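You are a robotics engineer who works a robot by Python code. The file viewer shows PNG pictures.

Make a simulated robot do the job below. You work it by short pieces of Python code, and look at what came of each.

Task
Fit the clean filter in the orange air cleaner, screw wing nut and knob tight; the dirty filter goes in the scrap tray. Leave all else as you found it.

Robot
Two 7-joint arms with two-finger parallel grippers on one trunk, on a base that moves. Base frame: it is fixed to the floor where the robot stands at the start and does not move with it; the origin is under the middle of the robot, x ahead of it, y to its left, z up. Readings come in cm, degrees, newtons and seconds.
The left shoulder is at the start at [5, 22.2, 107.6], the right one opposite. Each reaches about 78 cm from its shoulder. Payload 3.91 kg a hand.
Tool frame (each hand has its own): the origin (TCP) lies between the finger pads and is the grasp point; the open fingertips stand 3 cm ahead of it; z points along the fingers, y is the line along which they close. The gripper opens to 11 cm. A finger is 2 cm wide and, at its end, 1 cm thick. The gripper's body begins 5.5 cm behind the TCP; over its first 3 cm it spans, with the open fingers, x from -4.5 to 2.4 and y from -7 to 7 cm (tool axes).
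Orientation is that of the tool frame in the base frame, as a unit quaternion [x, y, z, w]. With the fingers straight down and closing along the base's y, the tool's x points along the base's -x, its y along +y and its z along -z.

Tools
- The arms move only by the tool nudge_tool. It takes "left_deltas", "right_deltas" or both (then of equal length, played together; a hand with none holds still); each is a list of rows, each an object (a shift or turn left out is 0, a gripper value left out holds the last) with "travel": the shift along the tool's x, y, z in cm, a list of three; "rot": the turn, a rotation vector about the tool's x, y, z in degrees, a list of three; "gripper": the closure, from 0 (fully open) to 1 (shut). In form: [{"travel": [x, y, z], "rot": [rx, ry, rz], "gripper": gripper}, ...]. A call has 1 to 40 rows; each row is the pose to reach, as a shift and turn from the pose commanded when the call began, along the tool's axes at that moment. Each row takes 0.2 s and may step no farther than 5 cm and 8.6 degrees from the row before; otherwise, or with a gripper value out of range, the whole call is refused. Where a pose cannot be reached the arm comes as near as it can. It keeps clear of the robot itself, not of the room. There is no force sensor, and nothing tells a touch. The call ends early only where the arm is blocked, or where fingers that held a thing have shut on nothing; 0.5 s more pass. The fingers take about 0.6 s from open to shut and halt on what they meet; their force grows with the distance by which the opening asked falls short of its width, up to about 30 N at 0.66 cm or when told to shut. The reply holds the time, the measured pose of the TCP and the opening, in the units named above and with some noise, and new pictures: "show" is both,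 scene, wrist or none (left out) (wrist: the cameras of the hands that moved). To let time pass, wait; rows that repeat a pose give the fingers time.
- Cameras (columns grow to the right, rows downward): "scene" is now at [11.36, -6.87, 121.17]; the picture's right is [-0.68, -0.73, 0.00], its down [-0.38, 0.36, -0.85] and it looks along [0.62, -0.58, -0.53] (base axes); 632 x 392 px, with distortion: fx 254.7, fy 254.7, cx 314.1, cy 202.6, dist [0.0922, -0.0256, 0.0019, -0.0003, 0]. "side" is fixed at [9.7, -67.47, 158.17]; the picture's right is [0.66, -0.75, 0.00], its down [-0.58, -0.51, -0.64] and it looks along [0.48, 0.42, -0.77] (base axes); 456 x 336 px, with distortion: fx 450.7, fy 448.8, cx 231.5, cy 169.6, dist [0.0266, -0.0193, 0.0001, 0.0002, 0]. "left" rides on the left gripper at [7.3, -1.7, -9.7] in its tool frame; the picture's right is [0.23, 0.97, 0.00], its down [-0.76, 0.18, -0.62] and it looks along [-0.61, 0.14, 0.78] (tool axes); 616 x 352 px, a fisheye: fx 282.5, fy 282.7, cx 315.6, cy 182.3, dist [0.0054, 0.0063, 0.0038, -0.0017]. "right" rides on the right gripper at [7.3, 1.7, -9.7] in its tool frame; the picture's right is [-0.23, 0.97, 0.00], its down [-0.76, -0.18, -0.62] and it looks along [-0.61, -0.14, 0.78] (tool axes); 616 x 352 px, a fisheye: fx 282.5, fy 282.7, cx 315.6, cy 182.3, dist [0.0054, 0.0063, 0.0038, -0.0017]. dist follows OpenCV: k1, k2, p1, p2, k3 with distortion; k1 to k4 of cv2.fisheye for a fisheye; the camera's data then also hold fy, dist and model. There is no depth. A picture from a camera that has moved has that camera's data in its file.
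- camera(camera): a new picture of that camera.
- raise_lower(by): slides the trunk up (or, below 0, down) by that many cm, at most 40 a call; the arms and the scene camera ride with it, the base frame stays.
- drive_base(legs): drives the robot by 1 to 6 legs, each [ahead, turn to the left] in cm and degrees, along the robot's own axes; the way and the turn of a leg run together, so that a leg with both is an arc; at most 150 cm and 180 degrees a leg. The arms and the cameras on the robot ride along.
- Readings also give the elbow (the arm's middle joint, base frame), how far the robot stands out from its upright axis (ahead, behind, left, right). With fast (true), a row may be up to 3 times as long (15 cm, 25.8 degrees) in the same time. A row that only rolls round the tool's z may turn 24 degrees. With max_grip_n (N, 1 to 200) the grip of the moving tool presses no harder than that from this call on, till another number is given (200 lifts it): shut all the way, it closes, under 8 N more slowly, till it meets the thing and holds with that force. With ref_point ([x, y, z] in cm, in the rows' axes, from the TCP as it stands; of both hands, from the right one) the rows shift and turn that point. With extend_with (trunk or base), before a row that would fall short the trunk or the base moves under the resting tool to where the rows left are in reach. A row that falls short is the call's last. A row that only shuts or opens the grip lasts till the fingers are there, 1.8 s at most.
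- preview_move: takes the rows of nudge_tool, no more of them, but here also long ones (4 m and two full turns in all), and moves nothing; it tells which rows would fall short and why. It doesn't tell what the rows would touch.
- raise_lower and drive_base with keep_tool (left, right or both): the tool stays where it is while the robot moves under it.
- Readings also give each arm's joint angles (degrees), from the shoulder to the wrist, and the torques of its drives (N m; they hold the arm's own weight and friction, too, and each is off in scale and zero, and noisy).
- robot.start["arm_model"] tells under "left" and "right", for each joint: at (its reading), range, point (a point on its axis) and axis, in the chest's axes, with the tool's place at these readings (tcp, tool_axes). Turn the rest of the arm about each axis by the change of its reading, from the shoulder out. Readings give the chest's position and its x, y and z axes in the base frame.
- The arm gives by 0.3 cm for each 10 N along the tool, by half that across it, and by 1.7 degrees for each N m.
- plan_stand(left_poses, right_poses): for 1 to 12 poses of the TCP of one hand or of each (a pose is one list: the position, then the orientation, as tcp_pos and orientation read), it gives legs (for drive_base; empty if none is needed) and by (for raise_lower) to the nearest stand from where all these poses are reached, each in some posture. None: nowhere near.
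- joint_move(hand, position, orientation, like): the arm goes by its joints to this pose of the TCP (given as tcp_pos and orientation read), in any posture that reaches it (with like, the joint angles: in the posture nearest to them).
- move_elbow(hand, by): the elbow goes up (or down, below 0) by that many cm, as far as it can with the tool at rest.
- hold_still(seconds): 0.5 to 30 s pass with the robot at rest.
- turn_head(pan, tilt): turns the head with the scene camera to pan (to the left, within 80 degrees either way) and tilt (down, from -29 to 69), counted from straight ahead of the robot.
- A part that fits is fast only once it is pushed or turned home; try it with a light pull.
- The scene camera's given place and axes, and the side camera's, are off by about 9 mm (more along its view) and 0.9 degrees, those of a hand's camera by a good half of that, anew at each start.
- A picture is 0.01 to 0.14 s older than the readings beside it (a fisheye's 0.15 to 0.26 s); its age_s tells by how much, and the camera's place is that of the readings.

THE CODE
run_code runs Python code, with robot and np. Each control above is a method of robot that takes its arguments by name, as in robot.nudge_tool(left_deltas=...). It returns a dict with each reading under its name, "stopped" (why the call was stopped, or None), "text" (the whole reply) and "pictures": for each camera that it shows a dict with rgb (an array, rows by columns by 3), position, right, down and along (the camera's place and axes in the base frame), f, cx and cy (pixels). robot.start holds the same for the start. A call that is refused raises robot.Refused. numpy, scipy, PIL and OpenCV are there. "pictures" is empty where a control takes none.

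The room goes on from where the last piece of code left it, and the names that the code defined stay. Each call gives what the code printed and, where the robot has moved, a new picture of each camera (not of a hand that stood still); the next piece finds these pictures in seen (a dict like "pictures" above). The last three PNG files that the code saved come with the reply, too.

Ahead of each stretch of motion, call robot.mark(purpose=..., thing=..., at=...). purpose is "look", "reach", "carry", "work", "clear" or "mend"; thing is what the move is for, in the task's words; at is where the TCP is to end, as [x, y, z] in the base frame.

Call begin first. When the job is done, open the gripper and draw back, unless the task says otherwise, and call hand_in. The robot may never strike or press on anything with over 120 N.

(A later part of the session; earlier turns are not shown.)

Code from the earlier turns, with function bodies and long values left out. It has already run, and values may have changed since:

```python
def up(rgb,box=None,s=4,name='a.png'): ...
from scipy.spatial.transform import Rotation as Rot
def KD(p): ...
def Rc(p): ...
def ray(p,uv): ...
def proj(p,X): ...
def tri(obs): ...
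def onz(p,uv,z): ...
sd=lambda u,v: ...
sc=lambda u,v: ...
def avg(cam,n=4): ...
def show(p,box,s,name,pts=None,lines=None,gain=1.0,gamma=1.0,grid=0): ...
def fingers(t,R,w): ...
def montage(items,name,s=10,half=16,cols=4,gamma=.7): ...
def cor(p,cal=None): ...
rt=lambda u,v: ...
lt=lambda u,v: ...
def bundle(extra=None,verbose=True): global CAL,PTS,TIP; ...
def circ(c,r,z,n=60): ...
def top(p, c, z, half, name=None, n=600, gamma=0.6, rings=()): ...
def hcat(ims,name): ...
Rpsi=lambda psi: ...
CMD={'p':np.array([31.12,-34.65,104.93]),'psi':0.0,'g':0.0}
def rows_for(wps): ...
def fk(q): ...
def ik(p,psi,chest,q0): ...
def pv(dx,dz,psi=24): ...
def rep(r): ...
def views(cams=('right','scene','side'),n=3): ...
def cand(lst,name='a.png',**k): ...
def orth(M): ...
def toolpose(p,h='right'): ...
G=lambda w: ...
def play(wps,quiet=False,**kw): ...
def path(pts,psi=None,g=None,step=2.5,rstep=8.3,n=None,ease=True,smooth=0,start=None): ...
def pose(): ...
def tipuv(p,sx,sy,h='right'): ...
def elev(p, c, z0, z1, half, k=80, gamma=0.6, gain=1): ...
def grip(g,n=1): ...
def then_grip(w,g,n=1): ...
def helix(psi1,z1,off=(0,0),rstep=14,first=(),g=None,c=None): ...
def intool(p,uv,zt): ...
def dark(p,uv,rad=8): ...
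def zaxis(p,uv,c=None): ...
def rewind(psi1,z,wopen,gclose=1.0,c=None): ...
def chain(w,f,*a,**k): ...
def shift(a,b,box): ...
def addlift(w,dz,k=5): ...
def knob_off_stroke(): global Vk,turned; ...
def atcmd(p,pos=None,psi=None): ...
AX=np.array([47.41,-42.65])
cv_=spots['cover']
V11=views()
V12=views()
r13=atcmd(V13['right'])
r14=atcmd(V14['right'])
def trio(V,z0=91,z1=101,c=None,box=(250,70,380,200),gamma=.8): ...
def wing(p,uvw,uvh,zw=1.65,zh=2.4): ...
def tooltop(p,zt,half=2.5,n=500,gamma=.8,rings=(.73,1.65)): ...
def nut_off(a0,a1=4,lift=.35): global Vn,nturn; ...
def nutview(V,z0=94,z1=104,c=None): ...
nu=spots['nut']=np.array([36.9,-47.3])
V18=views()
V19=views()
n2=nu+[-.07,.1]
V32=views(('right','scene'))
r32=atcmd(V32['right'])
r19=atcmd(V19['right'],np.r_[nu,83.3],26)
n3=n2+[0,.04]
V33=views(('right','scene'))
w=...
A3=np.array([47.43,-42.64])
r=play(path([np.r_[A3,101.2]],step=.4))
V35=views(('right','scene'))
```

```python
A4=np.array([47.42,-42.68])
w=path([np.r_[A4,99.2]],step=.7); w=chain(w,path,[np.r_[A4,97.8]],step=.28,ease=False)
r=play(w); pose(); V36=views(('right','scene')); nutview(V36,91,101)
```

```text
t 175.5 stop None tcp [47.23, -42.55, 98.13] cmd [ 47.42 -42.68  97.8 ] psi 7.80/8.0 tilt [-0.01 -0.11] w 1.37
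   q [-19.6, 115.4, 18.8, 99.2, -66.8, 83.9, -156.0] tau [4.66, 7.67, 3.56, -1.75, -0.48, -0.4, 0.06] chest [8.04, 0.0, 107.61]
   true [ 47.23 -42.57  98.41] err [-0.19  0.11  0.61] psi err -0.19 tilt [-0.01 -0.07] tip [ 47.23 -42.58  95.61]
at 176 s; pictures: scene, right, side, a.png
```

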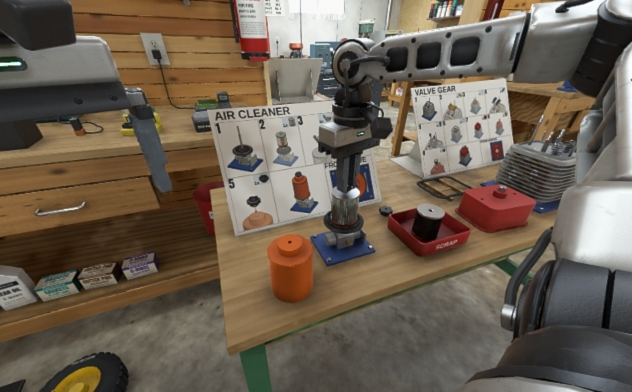

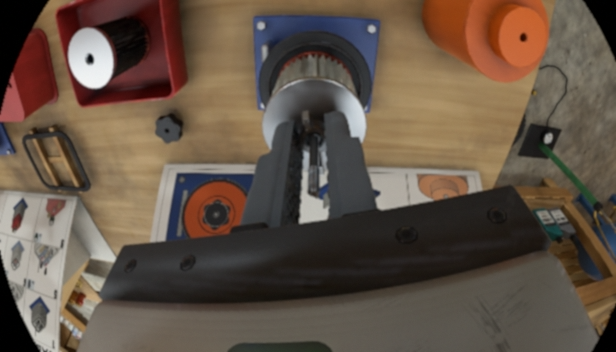

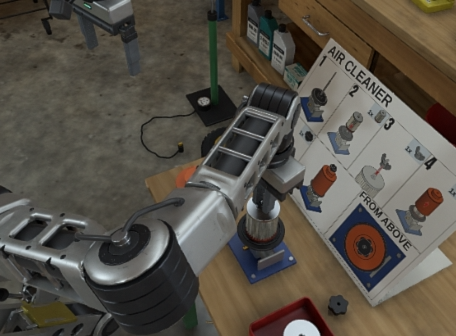

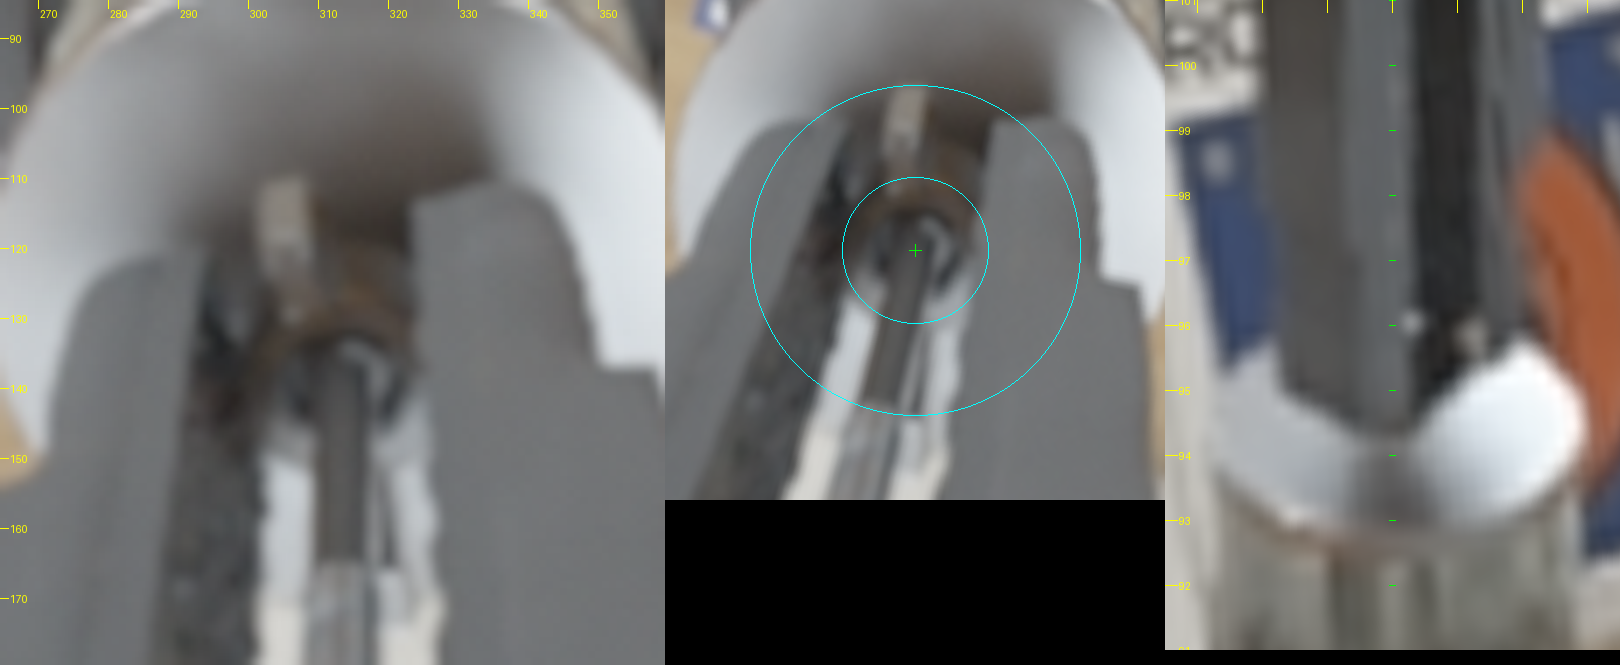

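```python
robot.mark(purpose='work',thing='wing nut',at=[AX[0],AX[1],97.75])
w=[(np.r_[A4,97.9],10,None)]; w=chain(w,helix,340,97.8,first=(4,10,18),rstep=16)
r=play(w); pose(); V37=views(('right','scene')); non=332
r=play([(np.r_[AX,98.05],340,None),(np.r_[AX,98.3],340,None)]); pose(); V38=views(('right','scene'))
hcat([show(p,(255,65,370,210),5,'tmp.jpg',gamma=.7,grid=10) for p in (V36['right'],V37['right'],V38['right'])],'a.png')
```

```text
t 180.9 stop None tcp [47.36, -42.59, 98.14] cmd [ 47.41 -42.65  97.8 ] psi 339.85/340.0 tilt [0. 0.] w 1.37
   q [-15.6, 139.5, -6.9, 99.2, -41.3, 63.0, 160.7] tau [6.09, 5.72, 2.04, -3.57, -0.35, -0.52, 0.0] chest [8.03, 0.05, 107.79]
   true [ 47.3  -42.65  98.1 ] err [-0.11  0.    0.3 ] psi err -0.17 tilt [ 0.05 -0.09] tip [ 47.31 -42.65  95.3 ]
t 181.5 stop None tcp [47.36, -42.59, 98.14] cmd [ 47.41 -42.65  98.3 ] psi 339.96/340.0 tilt [-0.13  0.09] w 1.37
   q [-15.6, 139.6, -6.8, 99.2, -41.2, 63.2, 160.7] tau [8.23, 8.23, 4.02, -5.02, -0.15, -0.22, -0.07] chest [8.11, 0.01, 107.76]
   true [ 47.33 -42.56  98.15] err [-0.08  0.09 -0.15] psi err -0.10 tilt [-0.19  0.09] tip [ 47.32 -42.55  95.35]
at 182 s; pictures: scene, right, side, a.png
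```

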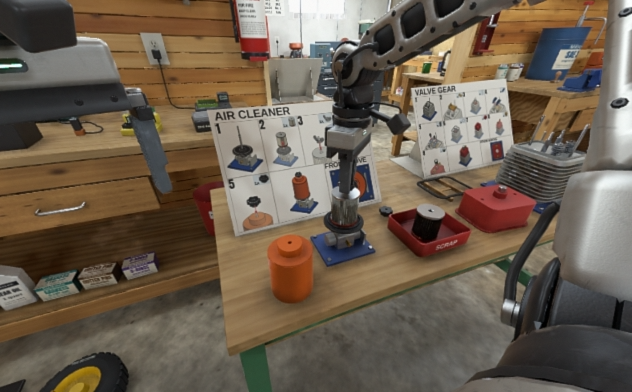

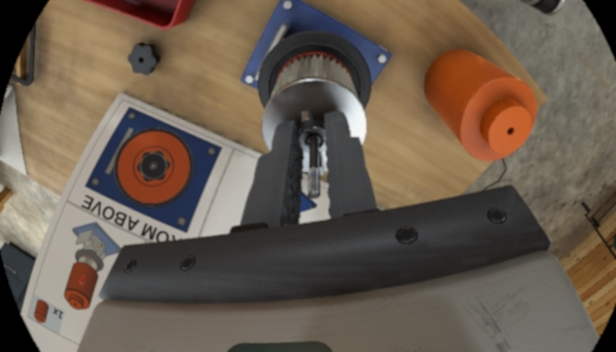

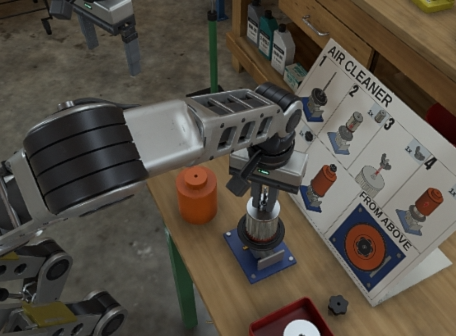

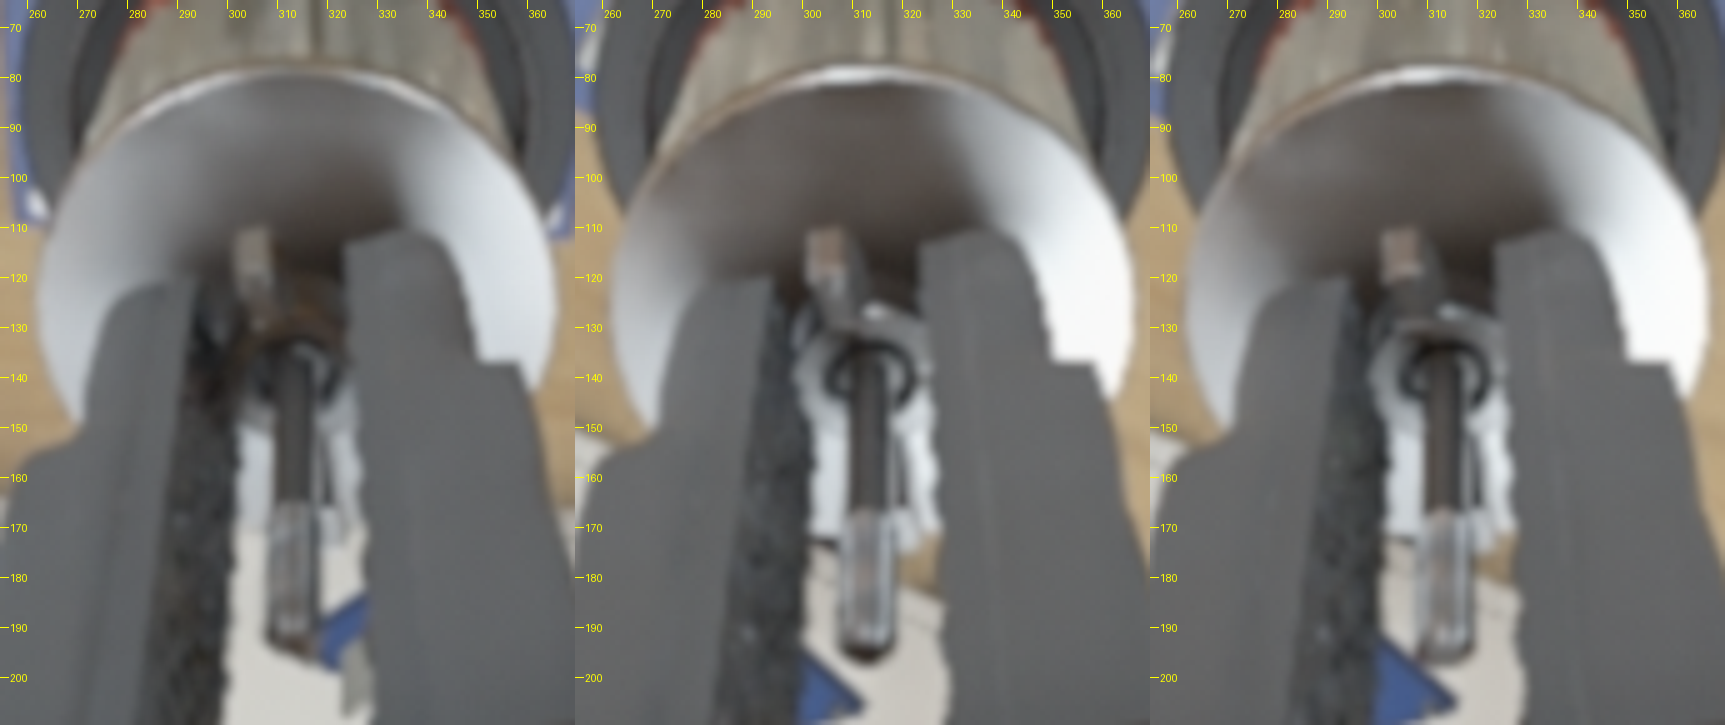

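```python
def nut_on(a0,a1,z,rstep=20):
    global non,Vn
    w=rewind(a0,z,4.6); w=chain(w,helix,a1,z-(a1-a0)/3000,rstep=rstep)
    r=play(w); non+=a1-a0; Vn=views(('right','scene')); print('turned on',non); return r
def nv():
    hcat([show(Vn['right'],(255,65,370,210),5,'tmp.jpg',gamma=.7,grid=10),tooltop(Vn['right'],1.9,gamma=.6),elev(Vn['scene'],AX,91,101,3.5,65,gamma=.7)],'a.png')
r=nut_on(2,340,97.92)
if r['stopped'] is None and r['right_grip_width']<1.6 and r['right_joint torques'][6]<.2:
    r=nut_on(138,340,97.84)
nv()
```

```text
t 190.0 stop None tcp [47.38, -42.63, 97.93] cmd [ 47.41 -42.65  97.81] psi 340.42/340.0 tilt [ 0.13 -0.09] w 1.47
   q [-15.4, 137.7, -5.3, 99.4, -43.7, 63.9, 162.9] tau [7.19, 7.27, 2.97, -2.95, -0.08, 0.24, 0.02] chest [8.11, 0.03, 107.73]
turned on 670
t 196.0 stop None tcp [47.43, -42.61, 97.88] cmd [ 47.41 -42.65  97.77] psi 340.08/340.0 tilt [ 0.25 -0.07] w 1.37
   q [-15.4, 136.9, -4.7, 99.4, -44.7, 64.3, 163.3] tau [7.4, 6.78, 2.28, -3.56, -0.37, 0.38, 0.02] chest [8.14, 0.05, 107.75]
turned on 872
at 196 s; pictures: scene, side, a.png
```

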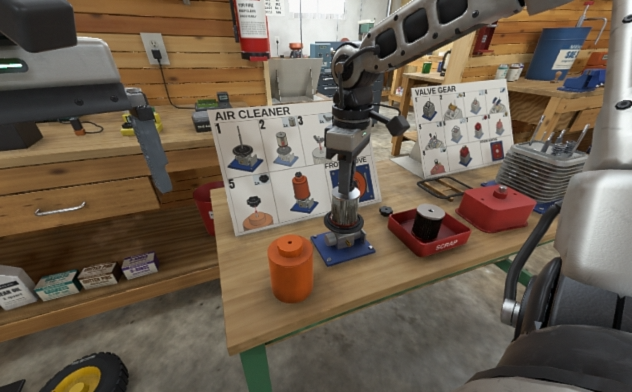

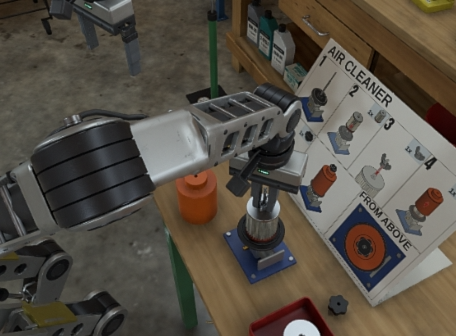

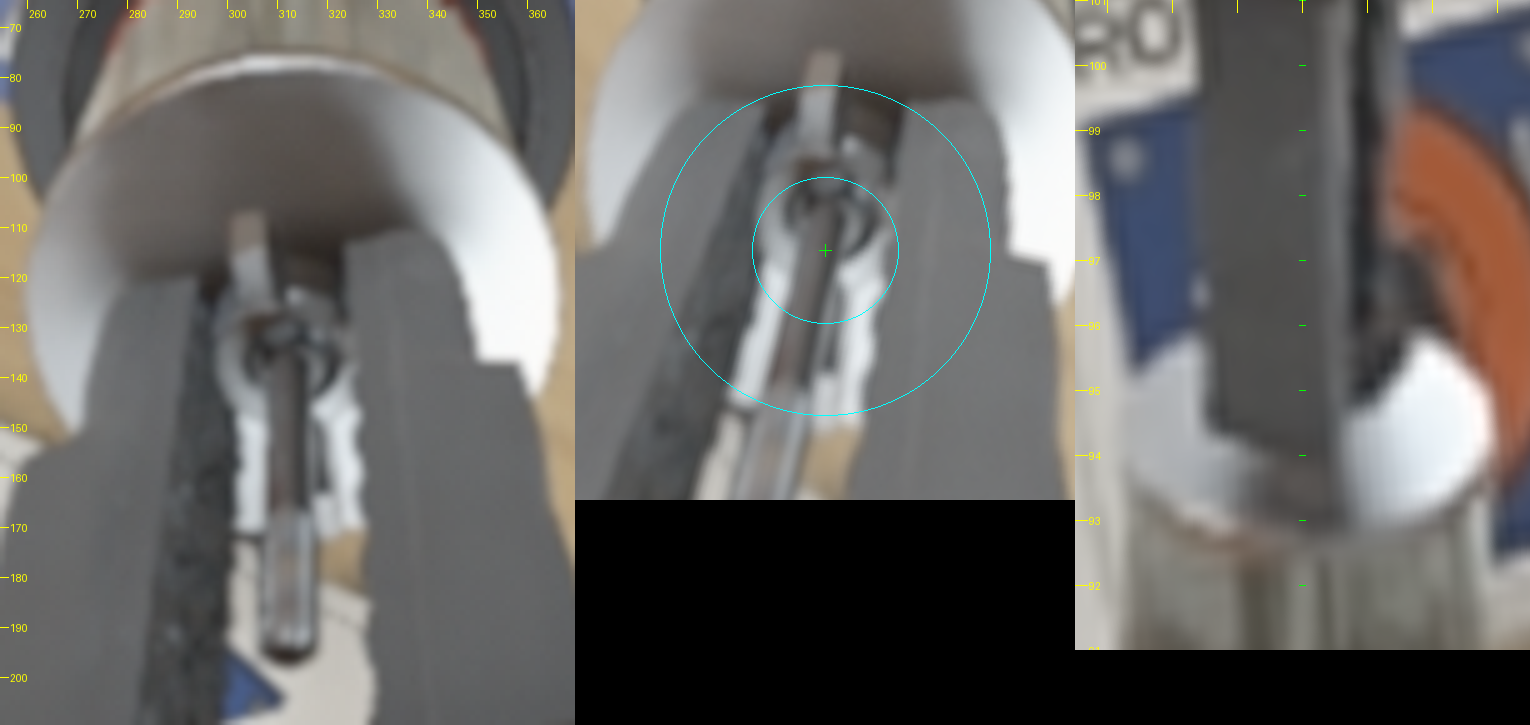

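```python
def feel(a1,step,pitch,thr=.17,wmax=1.62,rstep=12):
    while CMD['psi']<a1-.1:
        b=min(a1,CMD['psi']+step); d=b-CMD['psi']; m=int(np.ceil(d/rstep))
        w=[(CMD['p']-[0,0,pitch*d/360*(i+1)/m],CMD['psi']+d*(i+1)/m,None) for i in range(m)]
        r=play(w,quiet=True); R=Rot.from_quat(r['right_orientation']).as_matrix(); e=Rot.from_matrix(Rpsi(CMD['psi']).T@R).as_rotvec(degrees=True)[2]
        print('psi %.0f lag %.2f tau7 %.2f w %.2f z %.2f/%.2f'%(CMD['psi'],-e,r['right_joint torques'][6],r['right_grip_width'],r['right_tcp_pos'][2],CMD['p'][2]))
        if r['stopped'] or r['right_joint torques'][6]>thr or r['right_grip_width']>wmax: return True
    return False
r=play(rewind(160,97.74,4.6))
hit=feel(340,45,.1); non+=CMD['psi']-160; print(hit,non)
Vn=views(('right','scene')); nv()
```

```text
t 199.4 stop None tcp [47.41, -42.55, 97.95] cmd [ 47.41 -42.65  97.74] psi 159.96/160.0 tilt [-0.23 -0.04] w 1.37
   q [-20.2, 115.3, 18.7, 99.1, -66.9, 83.4, -3.7] tau [6.71, 8.7, 5.27, -2.32, -0.31, 0.05, -0.03] chest [8.11, 0.03, 107.74]
psi 205 lag -0.07 tau7 -0.01 w 1.37 z 97.94/97.73
psi 250 lag 0.04 tau7 0.02 w 1.37 z 97.88/97.71
psi 295 lag -0.32 tau7 -0.02 w 1.37 z 97.86/97.70
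psi 340 lag -0.42 tau7 0.00 w 1.37 z 97.85/97.69
False 1052.0
at 204 s; pictures: scene, side, a.png
```

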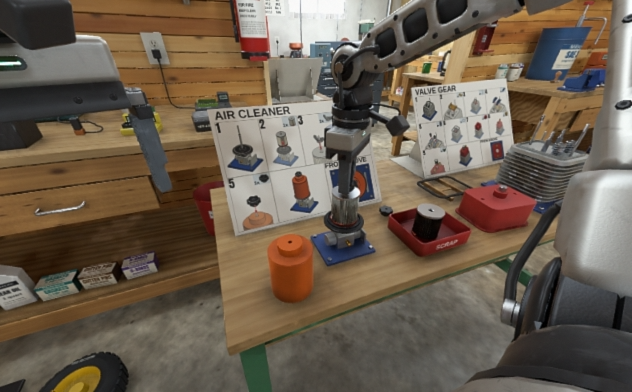

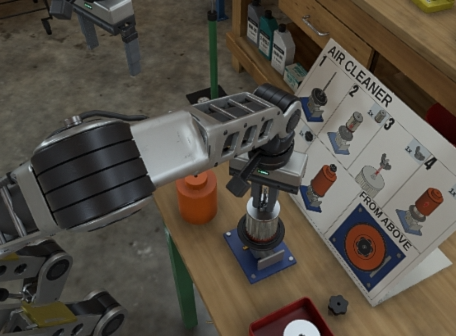

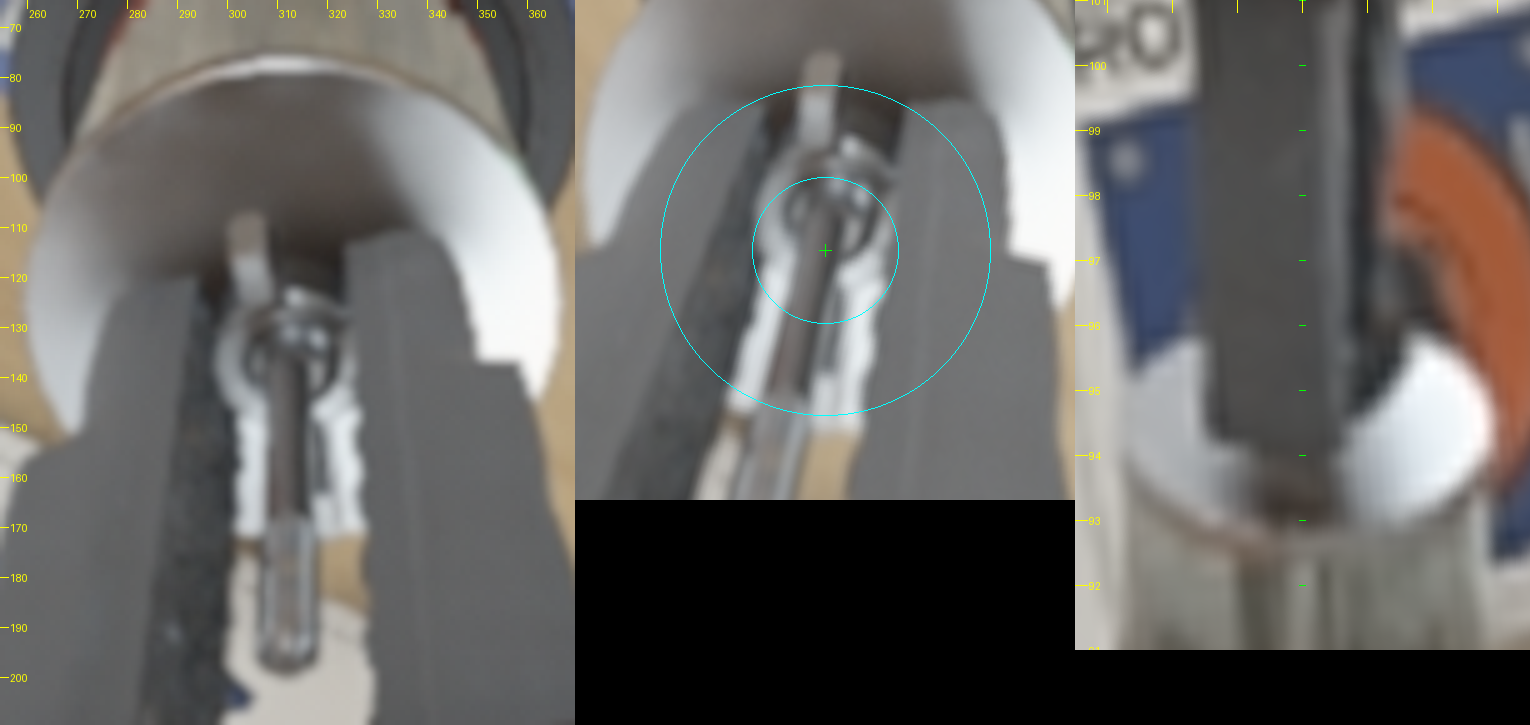

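```python
r=play(rewind(160,97.66,4.6))
hit=feel(340,36,.1,thr=.13); non+=CMD['psi']-160; print(hit,non)
Vn=views(('right','scene')); nv()
```

```text
t 207.4 stop None tcp [47.44, -42.57, 97.73] cmd [ 47.41 -42.65  97.66] psi 159.96/160.0 tilt [-0.21 -0.15] w 1.37
   q [-20.7, 114.9, 19.4, 99.2, -67.4, 83.8, -3.6] tau [7.07, 8.54, 5.5, -2.12, -0.3, 0.01, 0.02] chest [8.11, 0.12, 107.67]
psi 196 lag 0.26 tau7 0.12 w 1.37 z 97.72/97.65
psi 232 lag 0.05 tau7 0.09 w 1.48 z 97.72/97.64
psi 268 lag 1.65 tau7 0.76 w 1.48 z 97.71/97.63
True 1160.0
at 210 s; pictures: scene, right, side, a.png
```

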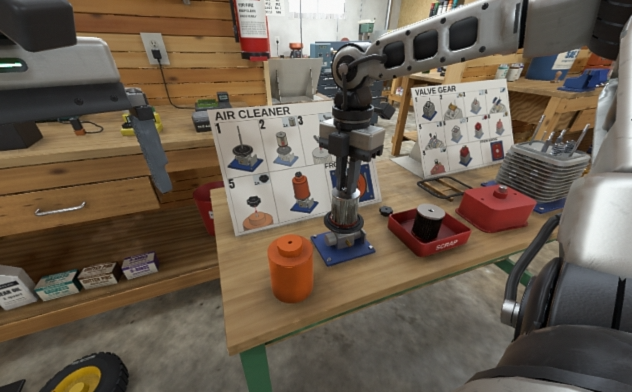

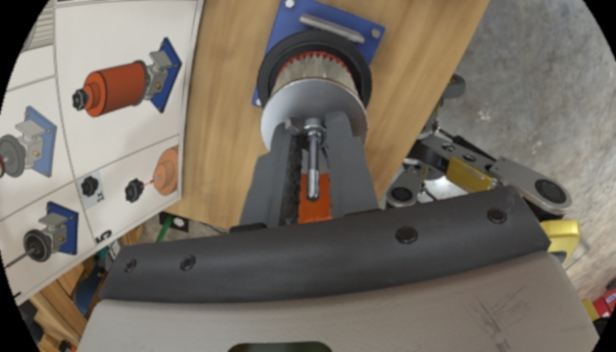

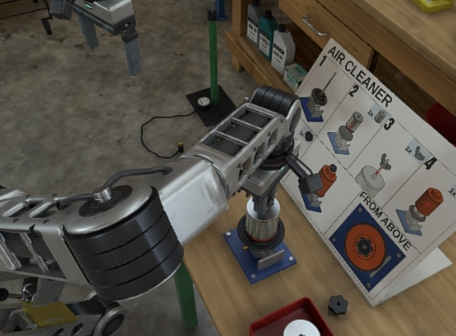

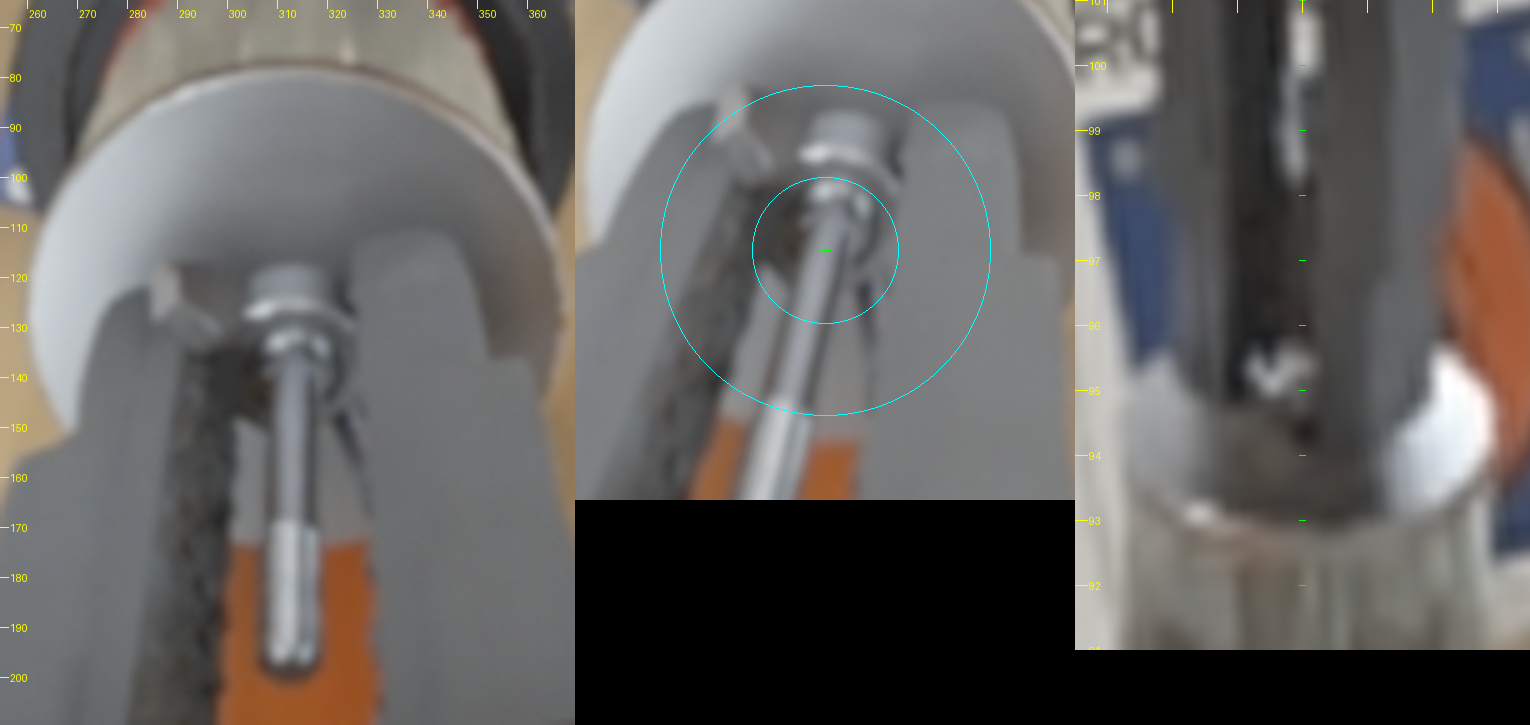

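```python
hit=feel(276,4,0,thr=.95,wmax=1.56)
Vn=views(('right','scene')); nv()
```

```text
psi 272 lag 1.51 tau7 0.93 w 1.48 z 97.71/97.63
psi 276 lag 1.87 tau7 0.89 w 1.49 z 97.71/97.63
at 211 s; pictures: scene, right, side, a.png
```

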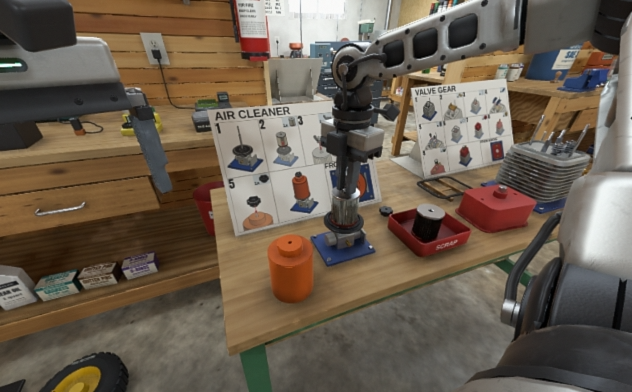

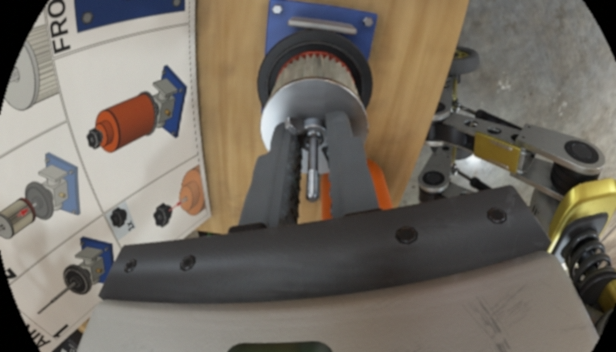

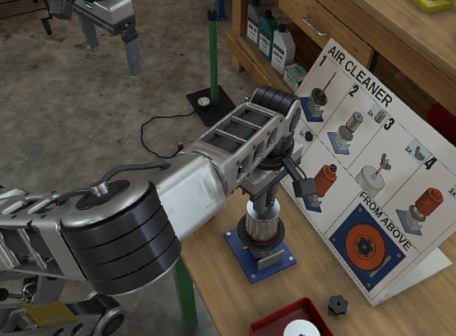

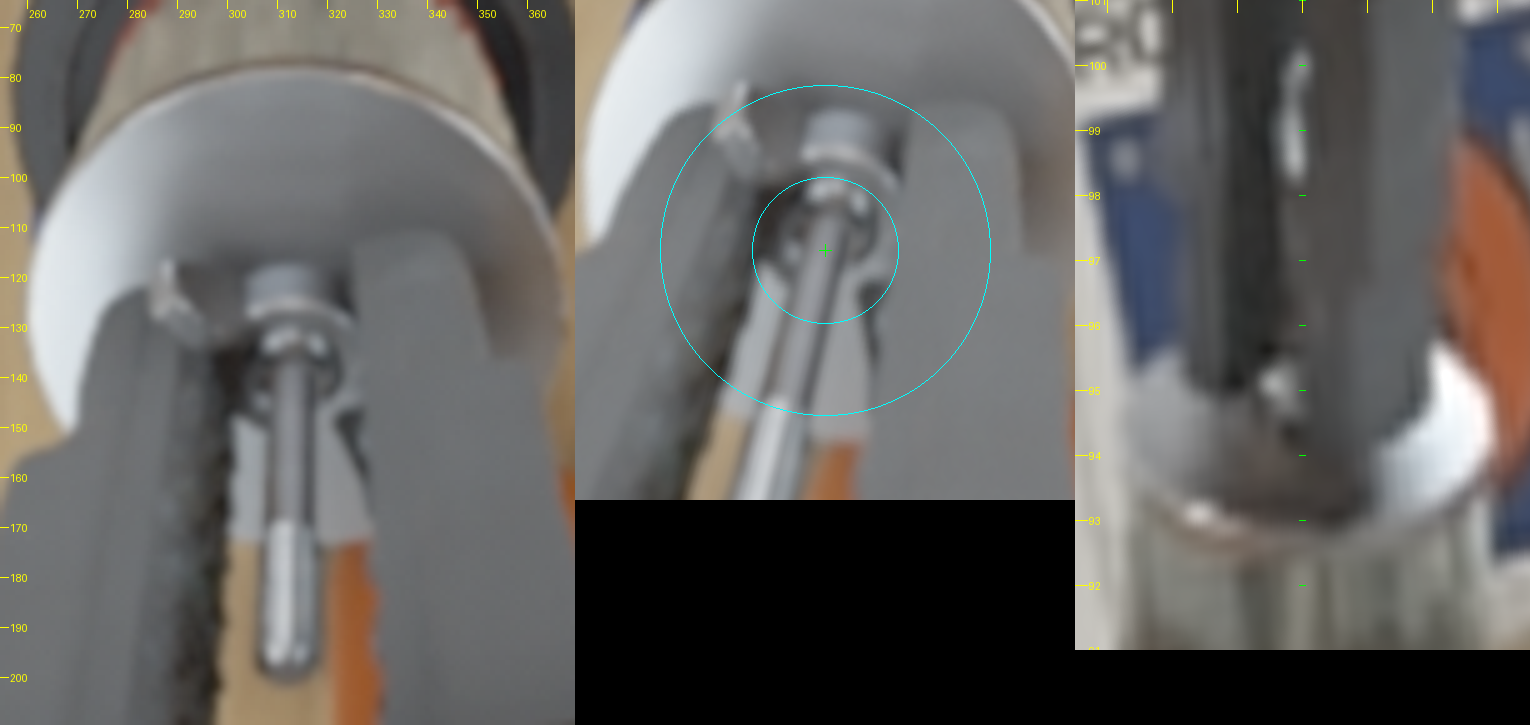

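```python
robot.mark(purpose='clear',thing='wing nut',at=[AX[0],AX[1],104.3])
w=[(np.r_[AX,97.68],274.3,None),(np.r_[AX,97.68],274.3,G(4.6))]; w=chain(w,path,[np.r_[AX,104.3]],step=1.8)
r=play(w); V39=views(); r39=atcmd(V39['right'])
robot.mark(purpose='reach',thing='orange air cleaner cover',at=[cv_[0],cv_[1],89.3])
w=path([[cv_[0],cv_[1]-3,105.5],np.r_[cv_,97]],psi=40,g=G(10.0),smooth=4)
r=play(w); pose(); V40=views(); r40=atcmd(V40['right'])
print(dark(r13,(314,111),9),dark(r40,(314,111),9),onz(cor(r13),dark(r13,(314,111),9),91.0),onz(cor(r40),dark(r40,(314,111),9),91.0))
hcat([elev(V[c],AX,85,101,4.5,45,gamma=.8) for c in('scene','side') for V in (V12,V40)],'a.png')
hcat([show(r14,(260,20,370,140),6,'tmp.jpg',gamma=1,grid=10),show(r39,(260,20,370,140),6,'tmp.jpg',gamma=1,grid=10)],'b.png')
```

```text
t 213.6 stop None tcp [47.29, -42.68, 104.46] cmd [ 47.41 -42.65 104.3 ] psi 274.30/274.3 tilt [0.08 0.08] w 4.63
   q [-11.2, 128.7, 8.4, 93.9, -52.4, 82.9, 102.6] tau [6.9, 8.5, 4.4, -3.0, -0.1, 0.06, 0.02] chest [8.21, -0.03, 107.69]
t 220.3 stop None tcp [46.62, -26.89, 97.19] cmd [ 46.6 -27.   97. ] psi 40.13/40.0 tilt [-0.15 -0.07] w 10.0
   q [-41.1, 123.3, 47.2, 114.7, -67.3, 80.9, -93.6] tau [7.82, 4.53, 5.29, -2.3, -0.01, 0.14, 0.03] chest [8.21, -0.03, 107.68]
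   true [ 46.62 -26.89  97.25] err [0.02 0.11 0.25] psi err 0.10 tilt [-0.01 -0.09] tip [ 46.62 -26.89  94.45]
[313.78 111.02] [314.19 108.54] [ 46.65 -27.06  91.  ] [ 46.57 -26.91  91.  ]
at 220 s; pictures: scene, right, side, a.png, b.png
```

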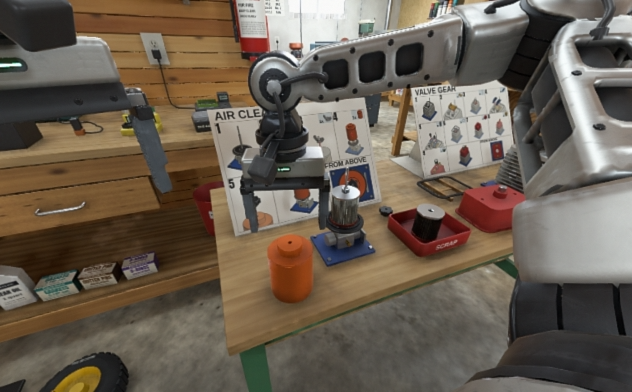

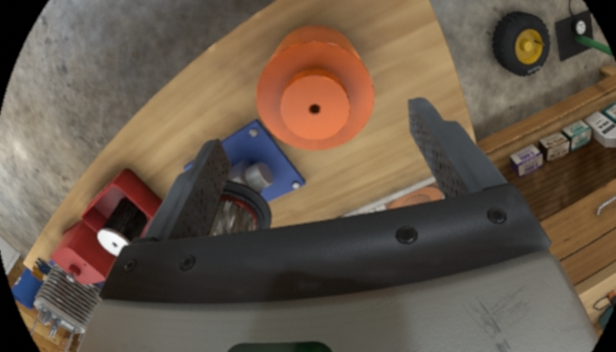

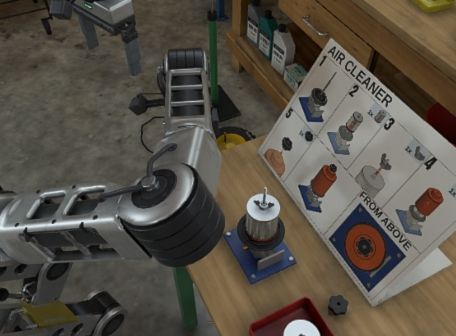

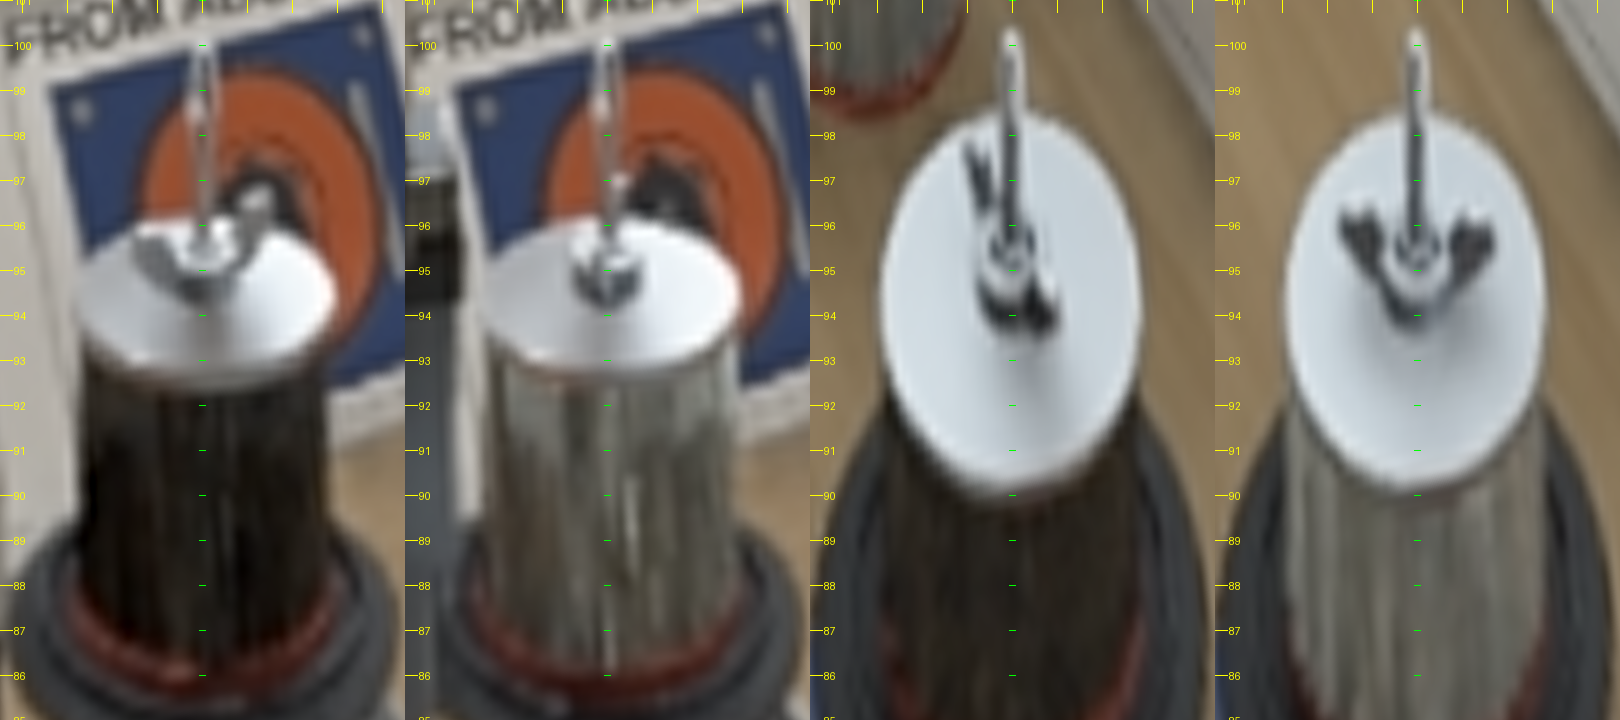

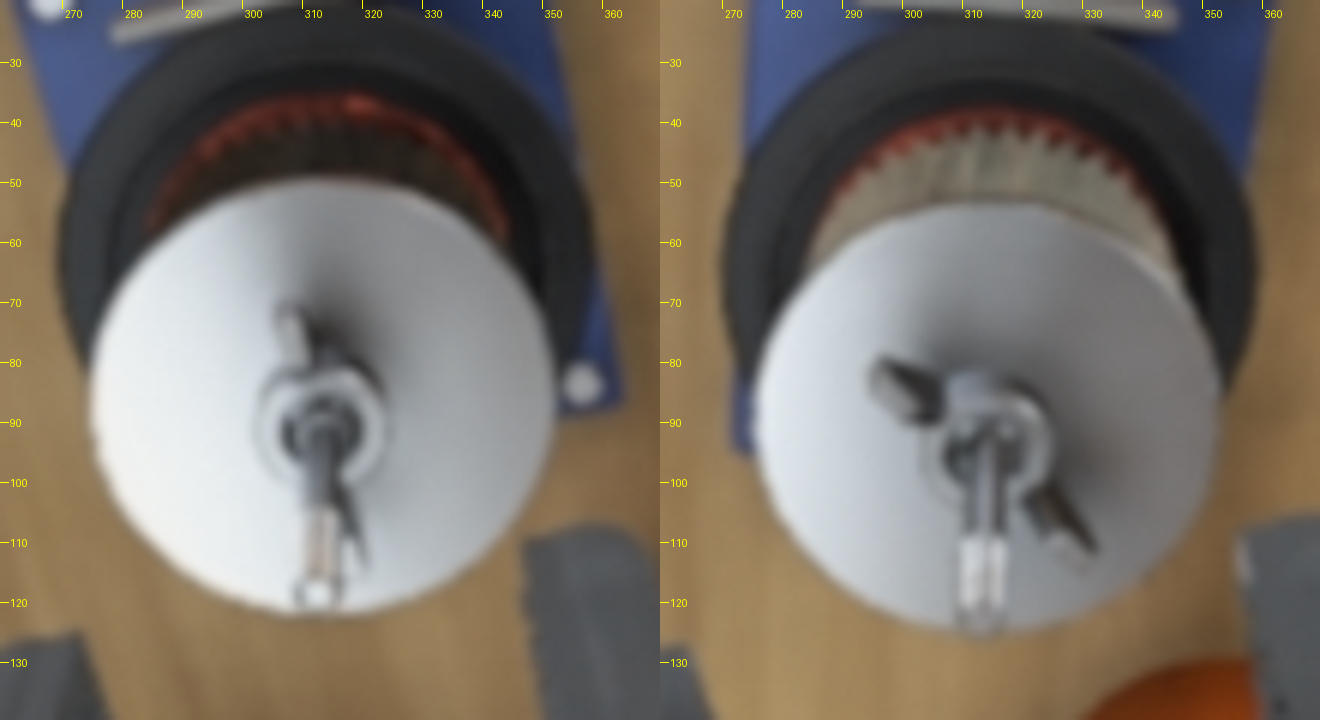

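```python
w=path([np.r_[cv_,89.3]],step=1.6); w=then_grip(w,G(10.0)); w=then_grip(w,1.0)
r=play(w); V41=views(('right',))
print(dark(V11['right'],(312,188),12),dark(V41['right'],(312,188),12))
if 7.7<r['right_grip_width']<8.1:
    robot.mark(purpose='carry',thing='orange air cleaner cover',at=[AX[0],AX[1],96.8])
    w=path([np.r_[cv_,112.8],np.r_[AX,112.8],np.r_[AX,110.8]],smooth=6,step=2.5); w=then_grip(w,None)
    r=play(w); pose(); V42=views(); r42=atcmd(V42['right'])
    print(dark(V42['right'],(312,188),12))
    hcat([show(V11['right'],(215,0,410,230),4,'tmp.jpg',gamma=.7,grid=20),show(r42,(215,0,410,230),4,'tmp.jpg',gamma=.7,grid=20)],'a.png')
    hcat([elev(V[c],AX,92,116,5,40,gamma=.8) for c in('scene','side') for V in (V11,V42)],'b.png')
```

```text
t 223.0 stop None tcp [46.66, -27.05, 89.34] cmd [ 46.6 -27.   89.3] psi 40.13/40.0 tilt [-0.19 -0.18] w 7.93
   q [-50.1, 123.2, 43.0, 117.3, -76.4, 70.6, -90.6] tau [8.47, 3.8, 5.03, -1.51, -0.07, 0.12, -0.04] chest [8.14, 0.04, 107.62]
[311.52 187.85] [311.55 186.75]
t 227.0 stop None tcp [47.43, -42.71, 110.74] cmd [ 47.41 -42.65 110.8 ] psi 40.13/40.0 tilt [-0.19 -0.18] w 7.93
   q [-18.8, 121.2, 33.8, 85.5, -61.1, 102.8, -127.1] tau [7.62, 7.85, 4.97, -2.21, -0.04, 0.09, 0.01] chest [8.15, 0.03, 107.67]
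   true [ 47.36 -42.63 110.9 ] err [-0.05  0.02  0.1 ] psi err 0.09 tilt [-0.1  -0.14] tip [ 47.36 -42.64 108.1 ]
[311.85 187.87]
at 227 s; pictures: scene, right, side, a.png, b.png
```

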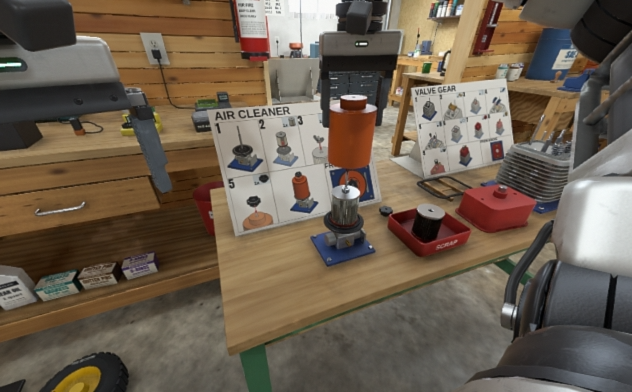

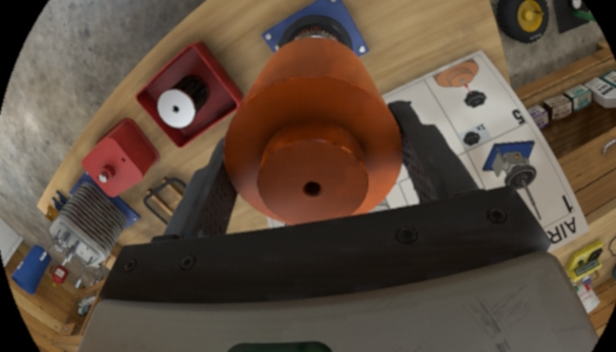

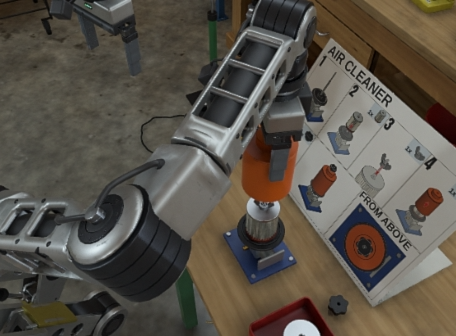

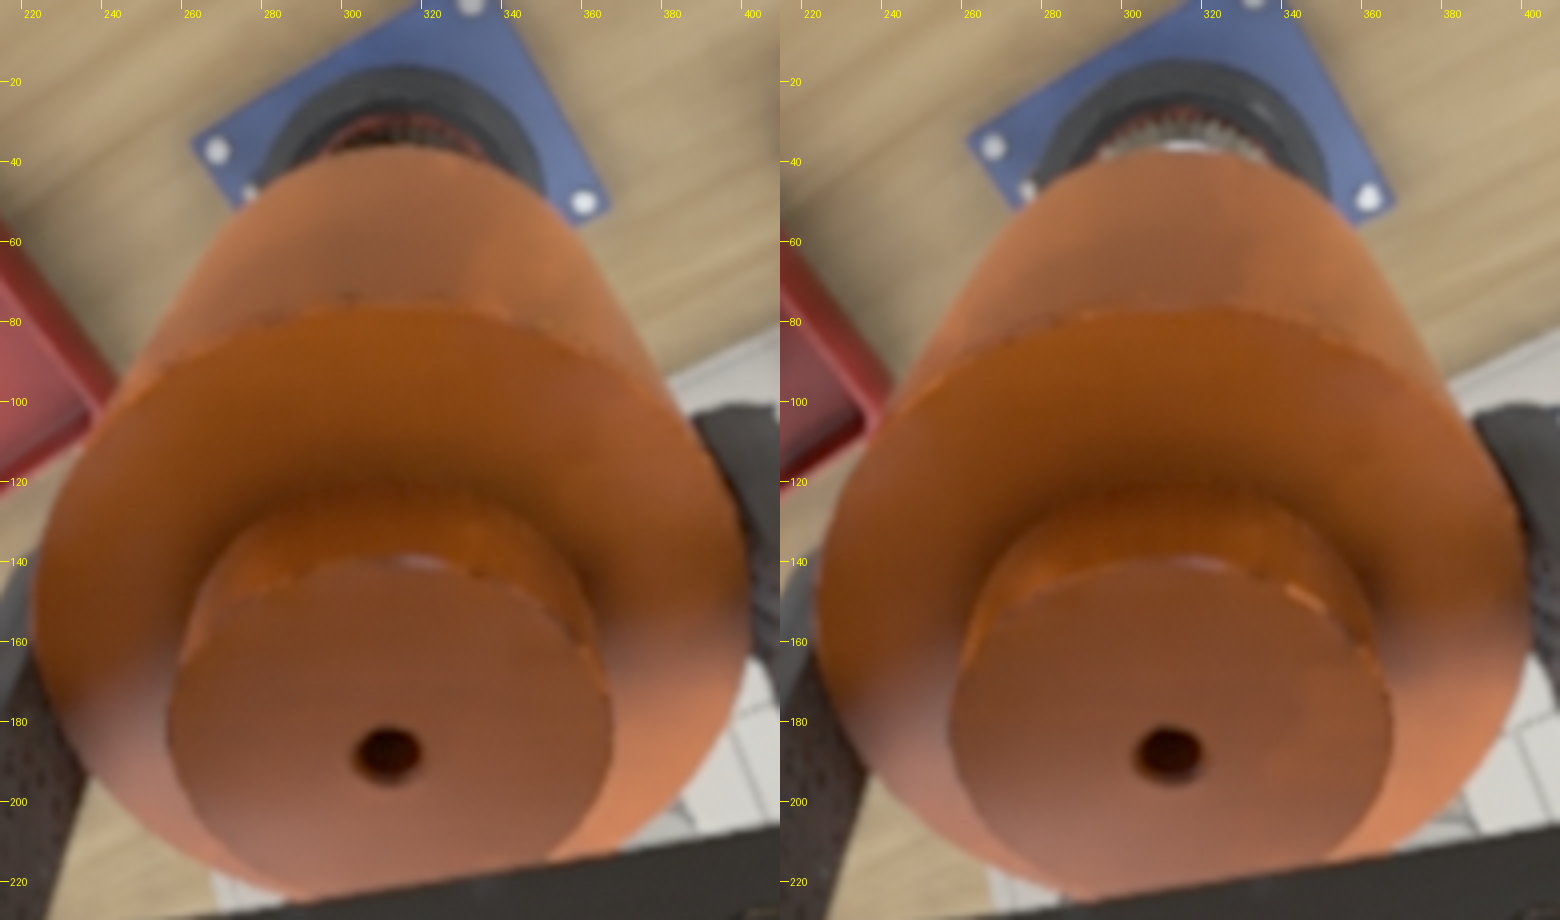

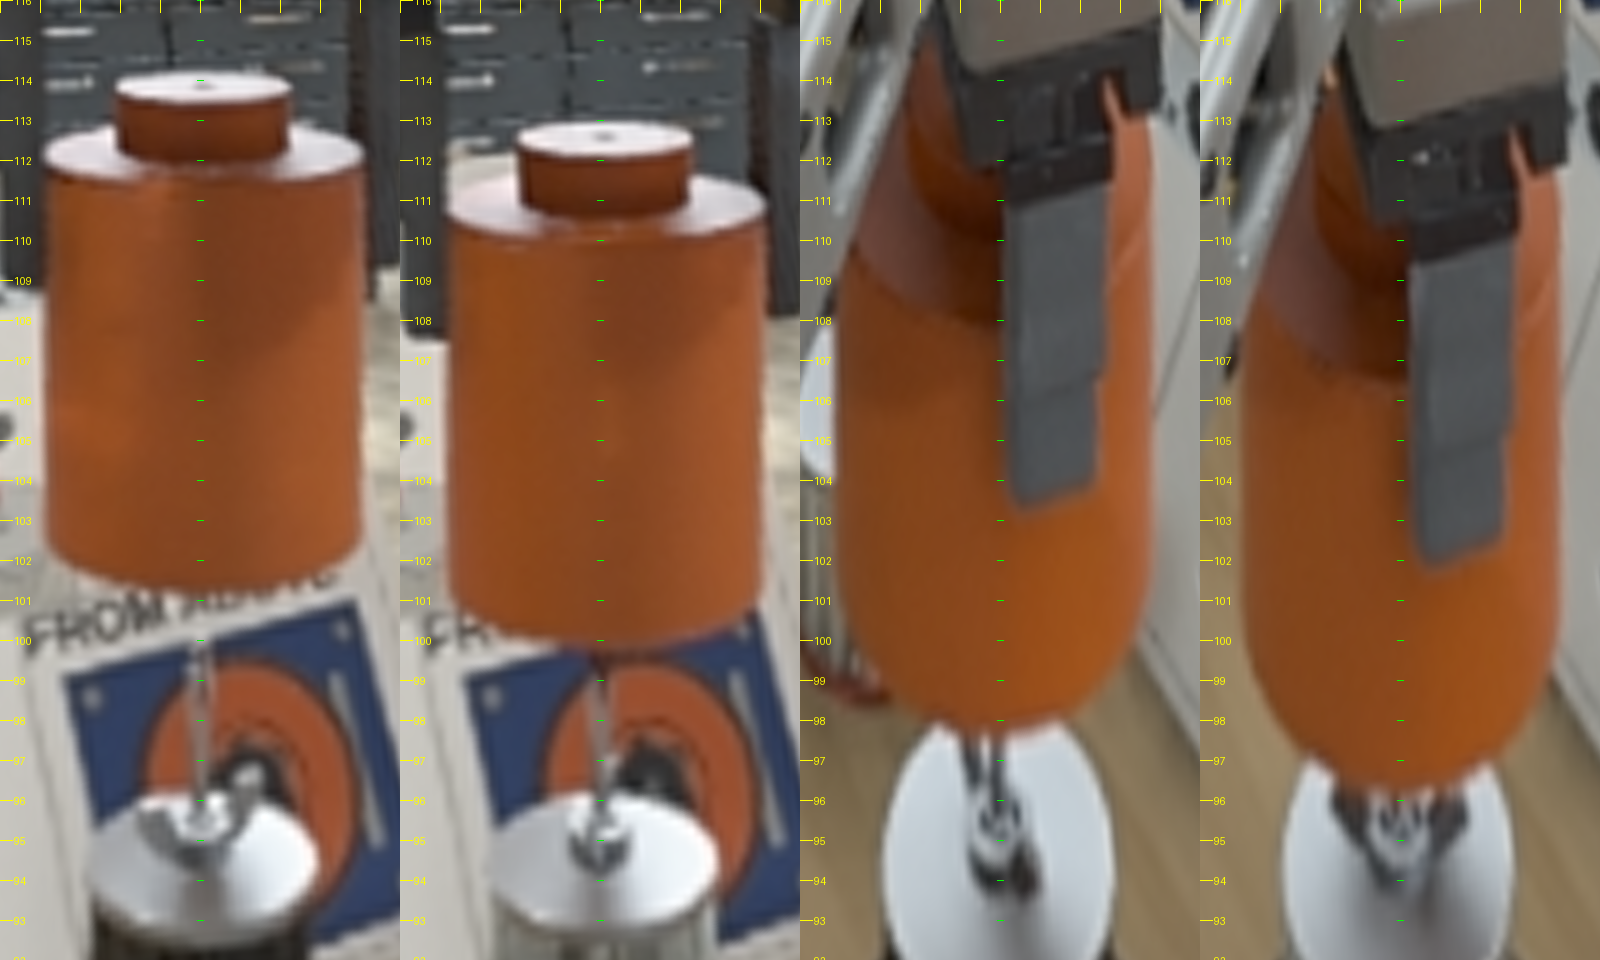

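```python
A5=np.array([47.41,-42.63])
w=path([np.r_[A5,101]],step=1.4); w=chain(w,path,[np.r_[A5,97.9]],step=.4,ease=False)
r=play(w); pose(); V43=views(('right','scene')); r43=atcmd(V43['right'])
hcat([show(r43,(215,0,410,230),4,'tmp.jpg',gamma=.7,grid=20),elev(V43['scene'],AX,82,104,5,42,gamma=.8)],'a.png')
```

```text
t 230.9 stop None tcp [47.47, -42.49, 97.95] cmd [ 47.41 -42.63  97.9 ] psi 40.13/40.0 tilt [-0.19 -0.18] w 7.93
   q [-24.1, 111.6, 26.2, 99.3, -70.7, 87.5, -121.9] tau [7.37, 7.8, 5.97, -1.48, -0.09, 0.09, -0.01] chest [8.14, 0.03, 107.67]
   true [ 47.36 -42.56  97.98] err [-0.05  0.07  0.08] psi err 0.05 tilt [-0.08 -0.18] tip [ 47.35 -42.57  95.18]
at 231 s; pictures: scene, right, side, a.png
```

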